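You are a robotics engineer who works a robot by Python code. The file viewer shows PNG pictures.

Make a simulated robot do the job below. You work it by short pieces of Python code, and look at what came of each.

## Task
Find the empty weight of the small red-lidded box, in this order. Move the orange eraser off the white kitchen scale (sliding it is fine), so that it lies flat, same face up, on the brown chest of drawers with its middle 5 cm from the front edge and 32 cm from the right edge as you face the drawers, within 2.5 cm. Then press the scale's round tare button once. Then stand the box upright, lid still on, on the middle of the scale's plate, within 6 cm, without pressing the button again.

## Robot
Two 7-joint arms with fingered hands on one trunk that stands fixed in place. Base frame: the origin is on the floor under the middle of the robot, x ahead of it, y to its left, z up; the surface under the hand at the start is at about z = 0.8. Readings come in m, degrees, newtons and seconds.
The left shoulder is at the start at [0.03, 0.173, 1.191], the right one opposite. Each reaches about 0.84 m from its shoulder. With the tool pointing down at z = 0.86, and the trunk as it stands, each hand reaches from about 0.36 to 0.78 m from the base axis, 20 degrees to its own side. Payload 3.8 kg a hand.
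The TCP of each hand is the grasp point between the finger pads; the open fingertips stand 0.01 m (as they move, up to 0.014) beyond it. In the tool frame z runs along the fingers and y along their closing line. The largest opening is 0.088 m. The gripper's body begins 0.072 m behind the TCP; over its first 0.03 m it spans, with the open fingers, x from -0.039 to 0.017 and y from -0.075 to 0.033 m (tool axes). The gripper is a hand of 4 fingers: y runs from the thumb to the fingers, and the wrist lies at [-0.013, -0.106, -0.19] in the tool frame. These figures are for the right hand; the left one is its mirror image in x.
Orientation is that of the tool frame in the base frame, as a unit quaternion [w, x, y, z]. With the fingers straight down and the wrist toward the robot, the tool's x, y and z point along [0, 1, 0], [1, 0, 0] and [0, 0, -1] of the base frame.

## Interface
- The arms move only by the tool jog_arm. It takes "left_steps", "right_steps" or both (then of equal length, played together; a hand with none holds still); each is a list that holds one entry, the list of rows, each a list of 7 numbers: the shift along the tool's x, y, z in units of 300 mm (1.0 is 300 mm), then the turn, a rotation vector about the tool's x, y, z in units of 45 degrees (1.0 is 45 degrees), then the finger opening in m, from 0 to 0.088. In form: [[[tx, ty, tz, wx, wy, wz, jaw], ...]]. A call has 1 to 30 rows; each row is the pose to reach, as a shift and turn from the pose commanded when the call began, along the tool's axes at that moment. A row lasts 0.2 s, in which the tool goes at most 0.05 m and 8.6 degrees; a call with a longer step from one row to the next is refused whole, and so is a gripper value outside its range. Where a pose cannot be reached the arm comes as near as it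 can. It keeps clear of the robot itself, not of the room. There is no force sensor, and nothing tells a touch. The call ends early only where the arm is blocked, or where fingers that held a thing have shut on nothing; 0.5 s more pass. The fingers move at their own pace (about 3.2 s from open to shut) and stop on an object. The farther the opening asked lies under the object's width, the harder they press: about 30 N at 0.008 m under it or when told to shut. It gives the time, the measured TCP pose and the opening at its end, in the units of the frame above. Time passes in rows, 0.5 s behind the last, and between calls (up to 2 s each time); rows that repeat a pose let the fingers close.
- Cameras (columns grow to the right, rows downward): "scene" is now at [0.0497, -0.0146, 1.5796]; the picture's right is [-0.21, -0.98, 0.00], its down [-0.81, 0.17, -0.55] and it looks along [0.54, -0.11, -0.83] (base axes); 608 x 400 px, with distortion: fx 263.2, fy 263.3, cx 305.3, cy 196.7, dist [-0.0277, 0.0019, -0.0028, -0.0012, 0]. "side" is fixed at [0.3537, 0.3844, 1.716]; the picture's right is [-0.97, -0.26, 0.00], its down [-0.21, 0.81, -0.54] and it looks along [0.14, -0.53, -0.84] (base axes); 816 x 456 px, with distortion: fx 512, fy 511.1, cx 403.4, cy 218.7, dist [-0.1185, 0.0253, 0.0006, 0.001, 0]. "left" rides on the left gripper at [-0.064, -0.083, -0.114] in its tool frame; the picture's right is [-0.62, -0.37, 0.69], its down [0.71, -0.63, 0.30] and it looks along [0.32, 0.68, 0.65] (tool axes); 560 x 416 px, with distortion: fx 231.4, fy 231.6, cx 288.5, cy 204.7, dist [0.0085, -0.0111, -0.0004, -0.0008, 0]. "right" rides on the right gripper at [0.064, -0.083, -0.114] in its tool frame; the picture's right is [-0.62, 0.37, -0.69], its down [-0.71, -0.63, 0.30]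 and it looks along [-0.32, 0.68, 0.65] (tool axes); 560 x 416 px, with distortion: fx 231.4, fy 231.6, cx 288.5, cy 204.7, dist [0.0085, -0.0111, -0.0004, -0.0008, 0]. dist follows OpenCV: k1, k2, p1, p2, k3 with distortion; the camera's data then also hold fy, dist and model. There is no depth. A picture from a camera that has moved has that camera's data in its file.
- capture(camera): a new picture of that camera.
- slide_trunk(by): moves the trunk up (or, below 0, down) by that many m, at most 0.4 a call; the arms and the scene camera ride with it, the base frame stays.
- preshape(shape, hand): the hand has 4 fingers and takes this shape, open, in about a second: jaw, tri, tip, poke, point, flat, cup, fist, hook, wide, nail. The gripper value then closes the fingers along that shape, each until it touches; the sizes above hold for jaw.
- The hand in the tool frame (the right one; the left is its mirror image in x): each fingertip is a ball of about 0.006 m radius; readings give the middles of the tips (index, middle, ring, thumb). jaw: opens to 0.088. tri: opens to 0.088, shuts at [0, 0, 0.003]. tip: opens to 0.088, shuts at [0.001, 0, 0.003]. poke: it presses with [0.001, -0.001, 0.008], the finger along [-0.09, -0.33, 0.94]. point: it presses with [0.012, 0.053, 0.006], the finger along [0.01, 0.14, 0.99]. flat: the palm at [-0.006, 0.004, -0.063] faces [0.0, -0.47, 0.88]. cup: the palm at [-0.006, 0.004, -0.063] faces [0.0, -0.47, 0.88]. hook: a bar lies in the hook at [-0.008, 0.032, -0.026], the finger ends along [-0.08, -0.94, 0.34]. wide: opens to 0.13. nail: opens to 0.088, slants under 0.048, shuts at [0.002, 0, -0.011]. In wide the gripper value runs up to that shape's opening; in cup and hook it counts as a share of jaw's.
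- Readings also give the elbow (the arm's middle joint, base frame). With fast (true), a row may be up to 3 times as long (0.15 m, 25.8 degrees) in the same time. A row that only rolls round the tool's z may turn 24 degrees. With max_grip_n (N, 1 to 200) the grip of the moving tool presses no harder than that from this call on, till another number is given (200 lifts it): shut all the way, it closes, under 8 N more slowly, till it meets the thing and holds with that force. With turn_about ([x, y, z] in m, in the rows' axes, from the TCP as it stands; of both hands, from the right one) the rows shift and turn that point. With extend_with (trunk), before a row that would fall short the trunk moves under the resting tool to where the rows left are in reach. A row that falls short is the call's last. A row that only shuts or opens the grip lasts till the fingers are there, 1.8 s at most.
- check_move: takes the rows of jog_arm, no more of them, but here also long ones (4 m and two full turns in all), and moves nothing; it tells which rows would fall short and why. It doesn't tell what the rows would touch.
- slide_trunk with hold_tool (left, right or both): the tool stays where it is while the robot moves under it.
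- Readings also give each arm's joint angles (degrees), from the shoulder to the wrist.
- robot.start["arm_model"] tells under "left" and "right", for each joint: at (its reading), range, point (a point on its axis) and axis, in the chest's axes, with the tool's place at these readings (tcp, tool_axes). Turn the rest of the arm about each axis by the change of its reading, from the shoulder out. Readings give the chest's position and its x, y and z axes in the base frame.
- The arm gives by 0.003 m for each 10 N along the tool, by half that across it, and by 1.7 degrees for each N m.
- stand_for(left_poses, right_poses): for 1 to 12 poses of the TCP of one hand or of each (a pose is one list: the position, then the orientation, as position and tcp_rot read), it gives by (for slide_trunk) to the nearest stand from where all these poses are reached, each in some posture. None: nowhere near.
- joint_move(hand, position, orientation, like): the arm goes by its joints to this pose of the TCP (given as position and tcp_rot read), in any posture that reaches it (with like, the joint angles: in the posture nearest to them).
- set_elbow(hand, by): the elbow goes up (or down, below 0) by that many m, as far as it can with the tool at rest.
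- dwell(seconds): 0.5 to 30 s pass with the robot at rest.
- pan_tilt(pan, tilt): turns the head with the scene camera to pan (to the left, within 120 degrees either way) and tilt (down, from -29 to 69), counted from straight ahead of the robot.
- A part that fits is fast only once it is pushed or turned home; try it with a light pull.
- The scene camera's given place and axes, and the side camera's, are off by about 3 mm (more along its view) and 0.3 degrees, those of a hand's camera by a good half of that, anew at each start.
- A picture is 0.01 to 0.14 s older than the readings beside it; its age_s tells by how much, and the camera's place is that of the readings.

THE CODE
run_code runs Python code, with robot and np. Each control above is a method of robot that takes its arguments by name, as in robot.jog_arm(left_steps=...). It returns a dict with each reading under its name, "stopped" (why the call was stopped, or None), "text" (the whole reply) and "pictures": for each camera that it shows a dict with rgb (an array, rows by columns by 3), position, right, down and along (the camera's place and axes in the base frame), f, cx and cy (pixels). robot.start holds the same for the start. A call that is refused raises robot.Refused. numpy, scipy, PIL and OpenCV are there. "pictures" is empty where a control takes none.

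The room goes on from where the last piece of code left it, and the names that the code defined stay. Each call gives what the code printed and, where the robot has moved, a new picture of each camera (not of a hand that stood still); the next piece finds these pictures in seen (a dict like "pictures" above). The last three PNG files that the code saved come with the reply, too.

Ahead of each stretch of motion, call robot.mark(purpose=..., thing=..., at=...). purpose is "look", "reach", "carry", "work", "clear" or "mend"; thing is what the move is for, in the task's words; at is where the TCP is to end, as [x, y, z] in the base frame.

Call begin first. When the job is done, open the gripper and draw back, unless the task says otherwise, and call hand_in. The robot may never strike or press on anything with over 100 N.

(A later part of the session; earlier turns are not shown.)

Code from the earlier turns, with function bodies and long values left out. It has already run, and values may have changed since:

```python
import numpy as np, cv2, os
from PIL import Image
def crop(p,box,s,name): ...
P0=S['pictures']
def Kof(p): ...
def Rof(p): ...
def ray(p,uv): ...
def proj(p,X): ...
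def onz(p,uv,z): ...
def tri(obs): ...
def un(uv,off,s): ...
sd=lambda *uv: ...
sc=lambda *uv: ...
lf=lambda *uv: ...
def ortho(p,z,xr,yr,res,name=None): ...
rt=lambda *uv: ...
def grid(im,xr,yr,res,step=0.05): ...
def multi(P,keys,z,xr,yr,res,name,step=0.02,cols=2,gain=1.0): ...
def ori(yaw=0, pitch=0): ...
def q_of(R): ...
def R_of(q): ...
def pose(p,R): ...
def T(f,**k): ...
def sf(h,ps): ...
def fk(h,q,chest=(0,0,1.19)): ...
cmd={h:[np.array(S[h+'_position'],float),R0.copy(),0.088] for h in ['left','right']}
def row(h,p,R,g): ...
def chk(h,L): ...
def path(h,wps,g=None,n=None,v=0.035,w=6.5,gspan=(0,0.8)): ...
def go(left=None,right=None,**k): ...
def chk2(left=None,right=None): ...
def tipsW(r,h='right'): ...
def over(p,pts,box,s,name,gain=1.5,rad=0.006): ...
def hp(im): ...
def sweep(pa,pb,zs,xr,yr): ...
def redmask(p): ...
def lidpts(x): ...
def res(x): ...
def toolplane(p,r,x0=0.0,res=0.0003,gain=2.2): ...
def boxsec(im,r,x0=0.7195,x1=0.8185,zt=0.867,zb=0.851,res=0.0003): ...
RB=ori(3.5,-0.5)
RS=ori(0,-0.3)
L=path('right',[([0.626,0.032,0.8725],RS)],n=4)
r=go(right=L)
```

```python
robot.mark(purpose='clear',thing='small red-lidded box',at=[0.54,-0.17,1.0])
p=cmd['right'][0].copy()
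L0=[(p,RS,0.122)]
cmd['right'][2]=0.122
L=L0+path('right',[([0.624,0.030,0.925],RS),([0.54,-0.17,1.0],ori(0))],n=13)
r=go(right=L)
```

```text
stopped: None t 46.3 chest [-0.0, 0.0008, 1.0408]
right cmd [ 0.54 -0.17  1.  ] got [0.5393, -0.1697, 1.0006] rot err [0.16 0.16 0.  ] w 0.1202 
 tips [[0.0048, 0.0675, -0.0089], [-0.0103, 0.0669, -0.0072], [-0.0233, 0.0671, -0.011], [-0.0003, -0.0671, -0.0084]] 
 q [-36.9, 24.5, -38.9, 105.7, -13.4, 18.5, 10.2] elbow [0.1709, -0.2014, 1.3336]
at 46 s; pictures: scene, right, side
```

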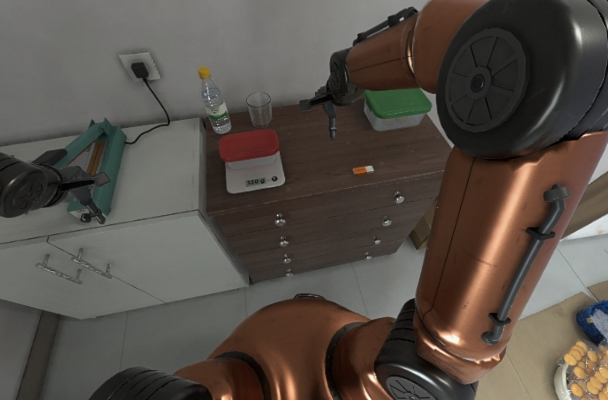

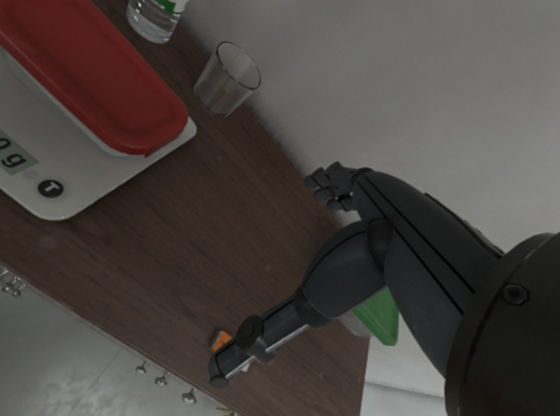

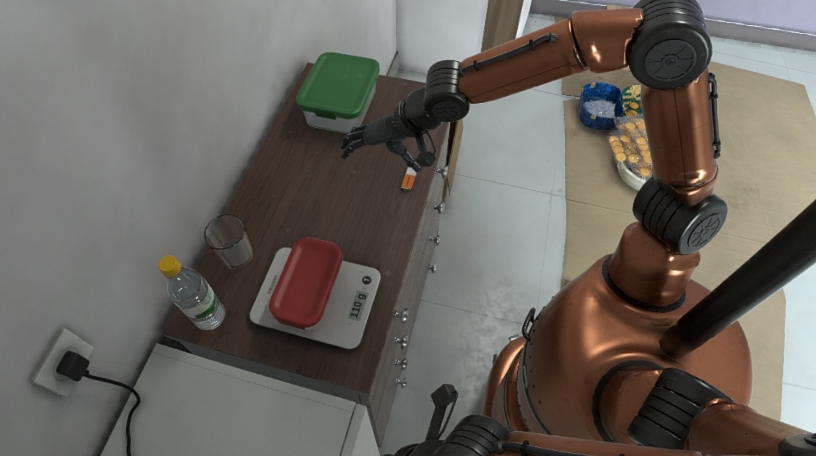

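```python
PF=dict(seen)
xr=(0.49,0.76);yr=(-0.10,0.16)
Image.fromarray(np.hstack([grid(np.clip(ortho(PF['side'],z,xr,yr,0.0004)*1.4,0,255).astype(np.uint8),xr,yr,0.0004,0.02) for z in (0.816,0.881)])).save('a.png')
multi(PF,['side','scene'],0.807,(0.44,0.60),(-0.66,-0.22),0.0004,'b.png',gain=1.5,step=0.02,cols=1)
Image.fromarray(np.hstack([cv2.resize(P['side']['rgb'][40:420,140:470],None,fx=2,fy=2,interpolation=cv2.INTER_CUBIC) for P in (P0,PF)])).save('c.png')
```

```text
at 46 s; pictures: a.png, b.png, c.png
```

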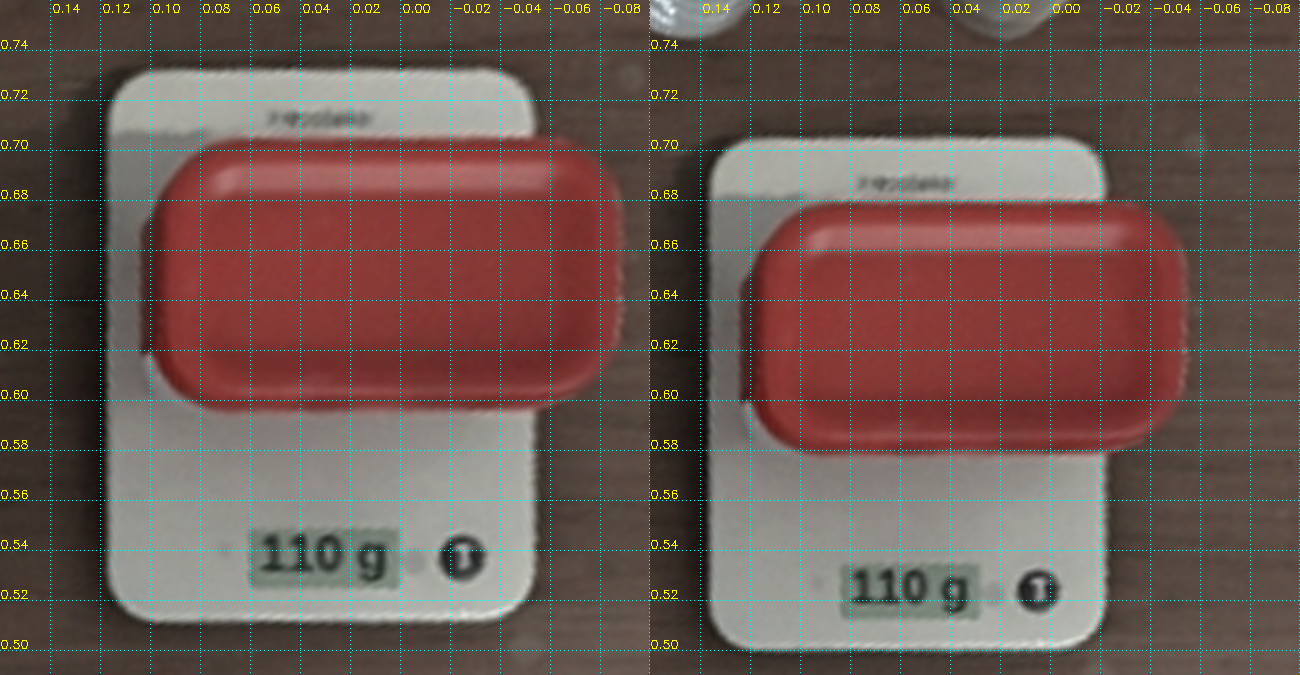

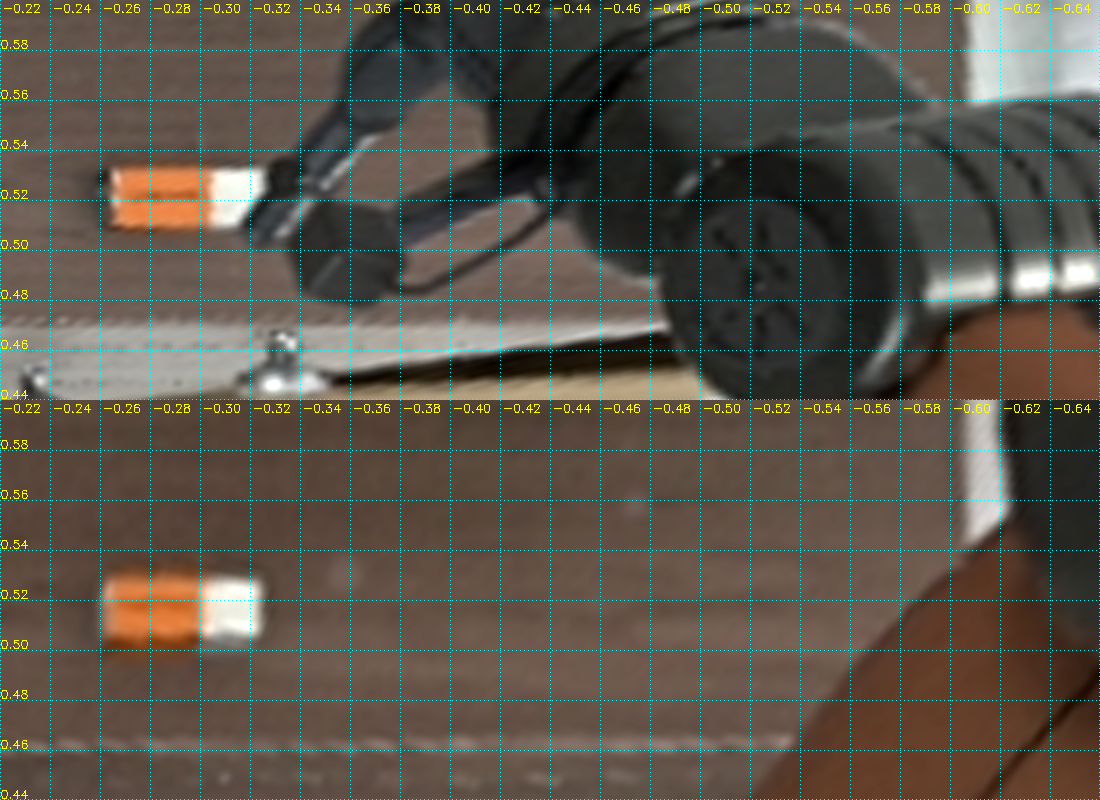

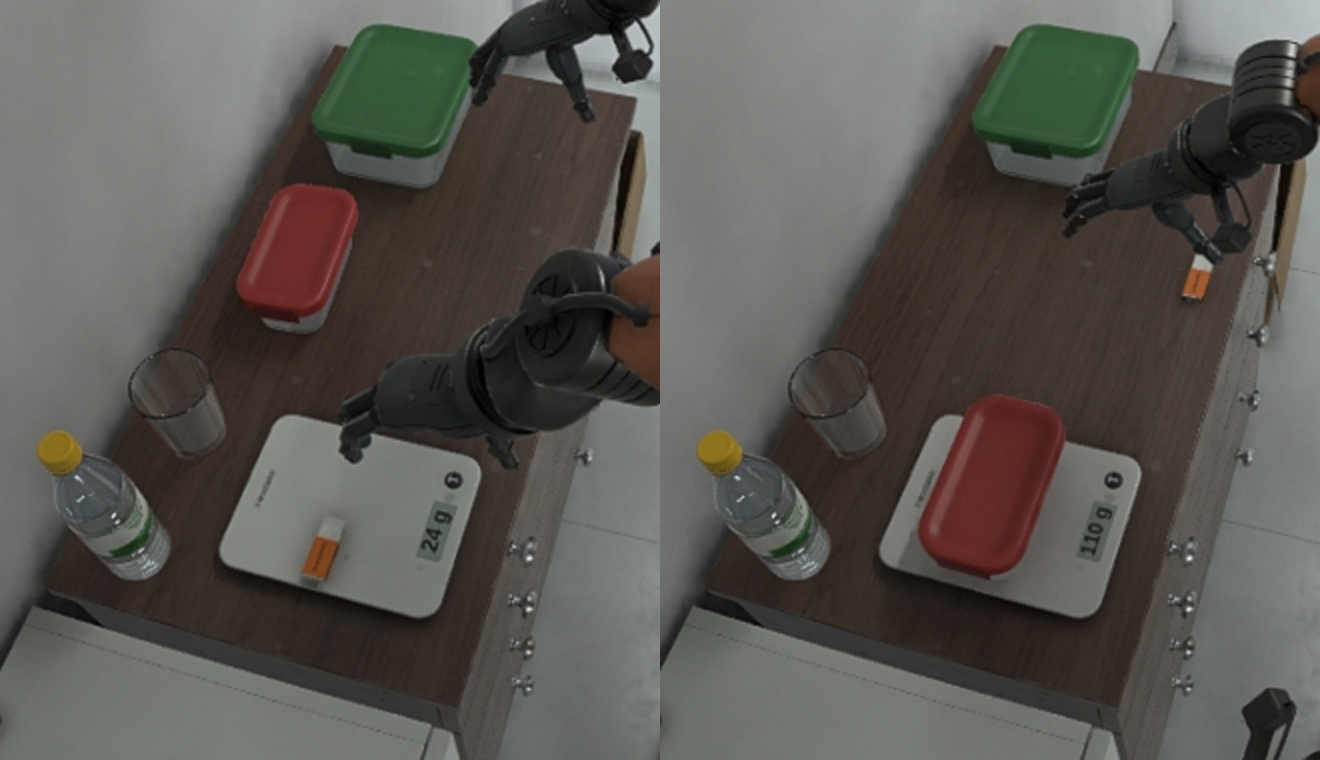

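Request:
hand_in()

```text
Handed in.
```

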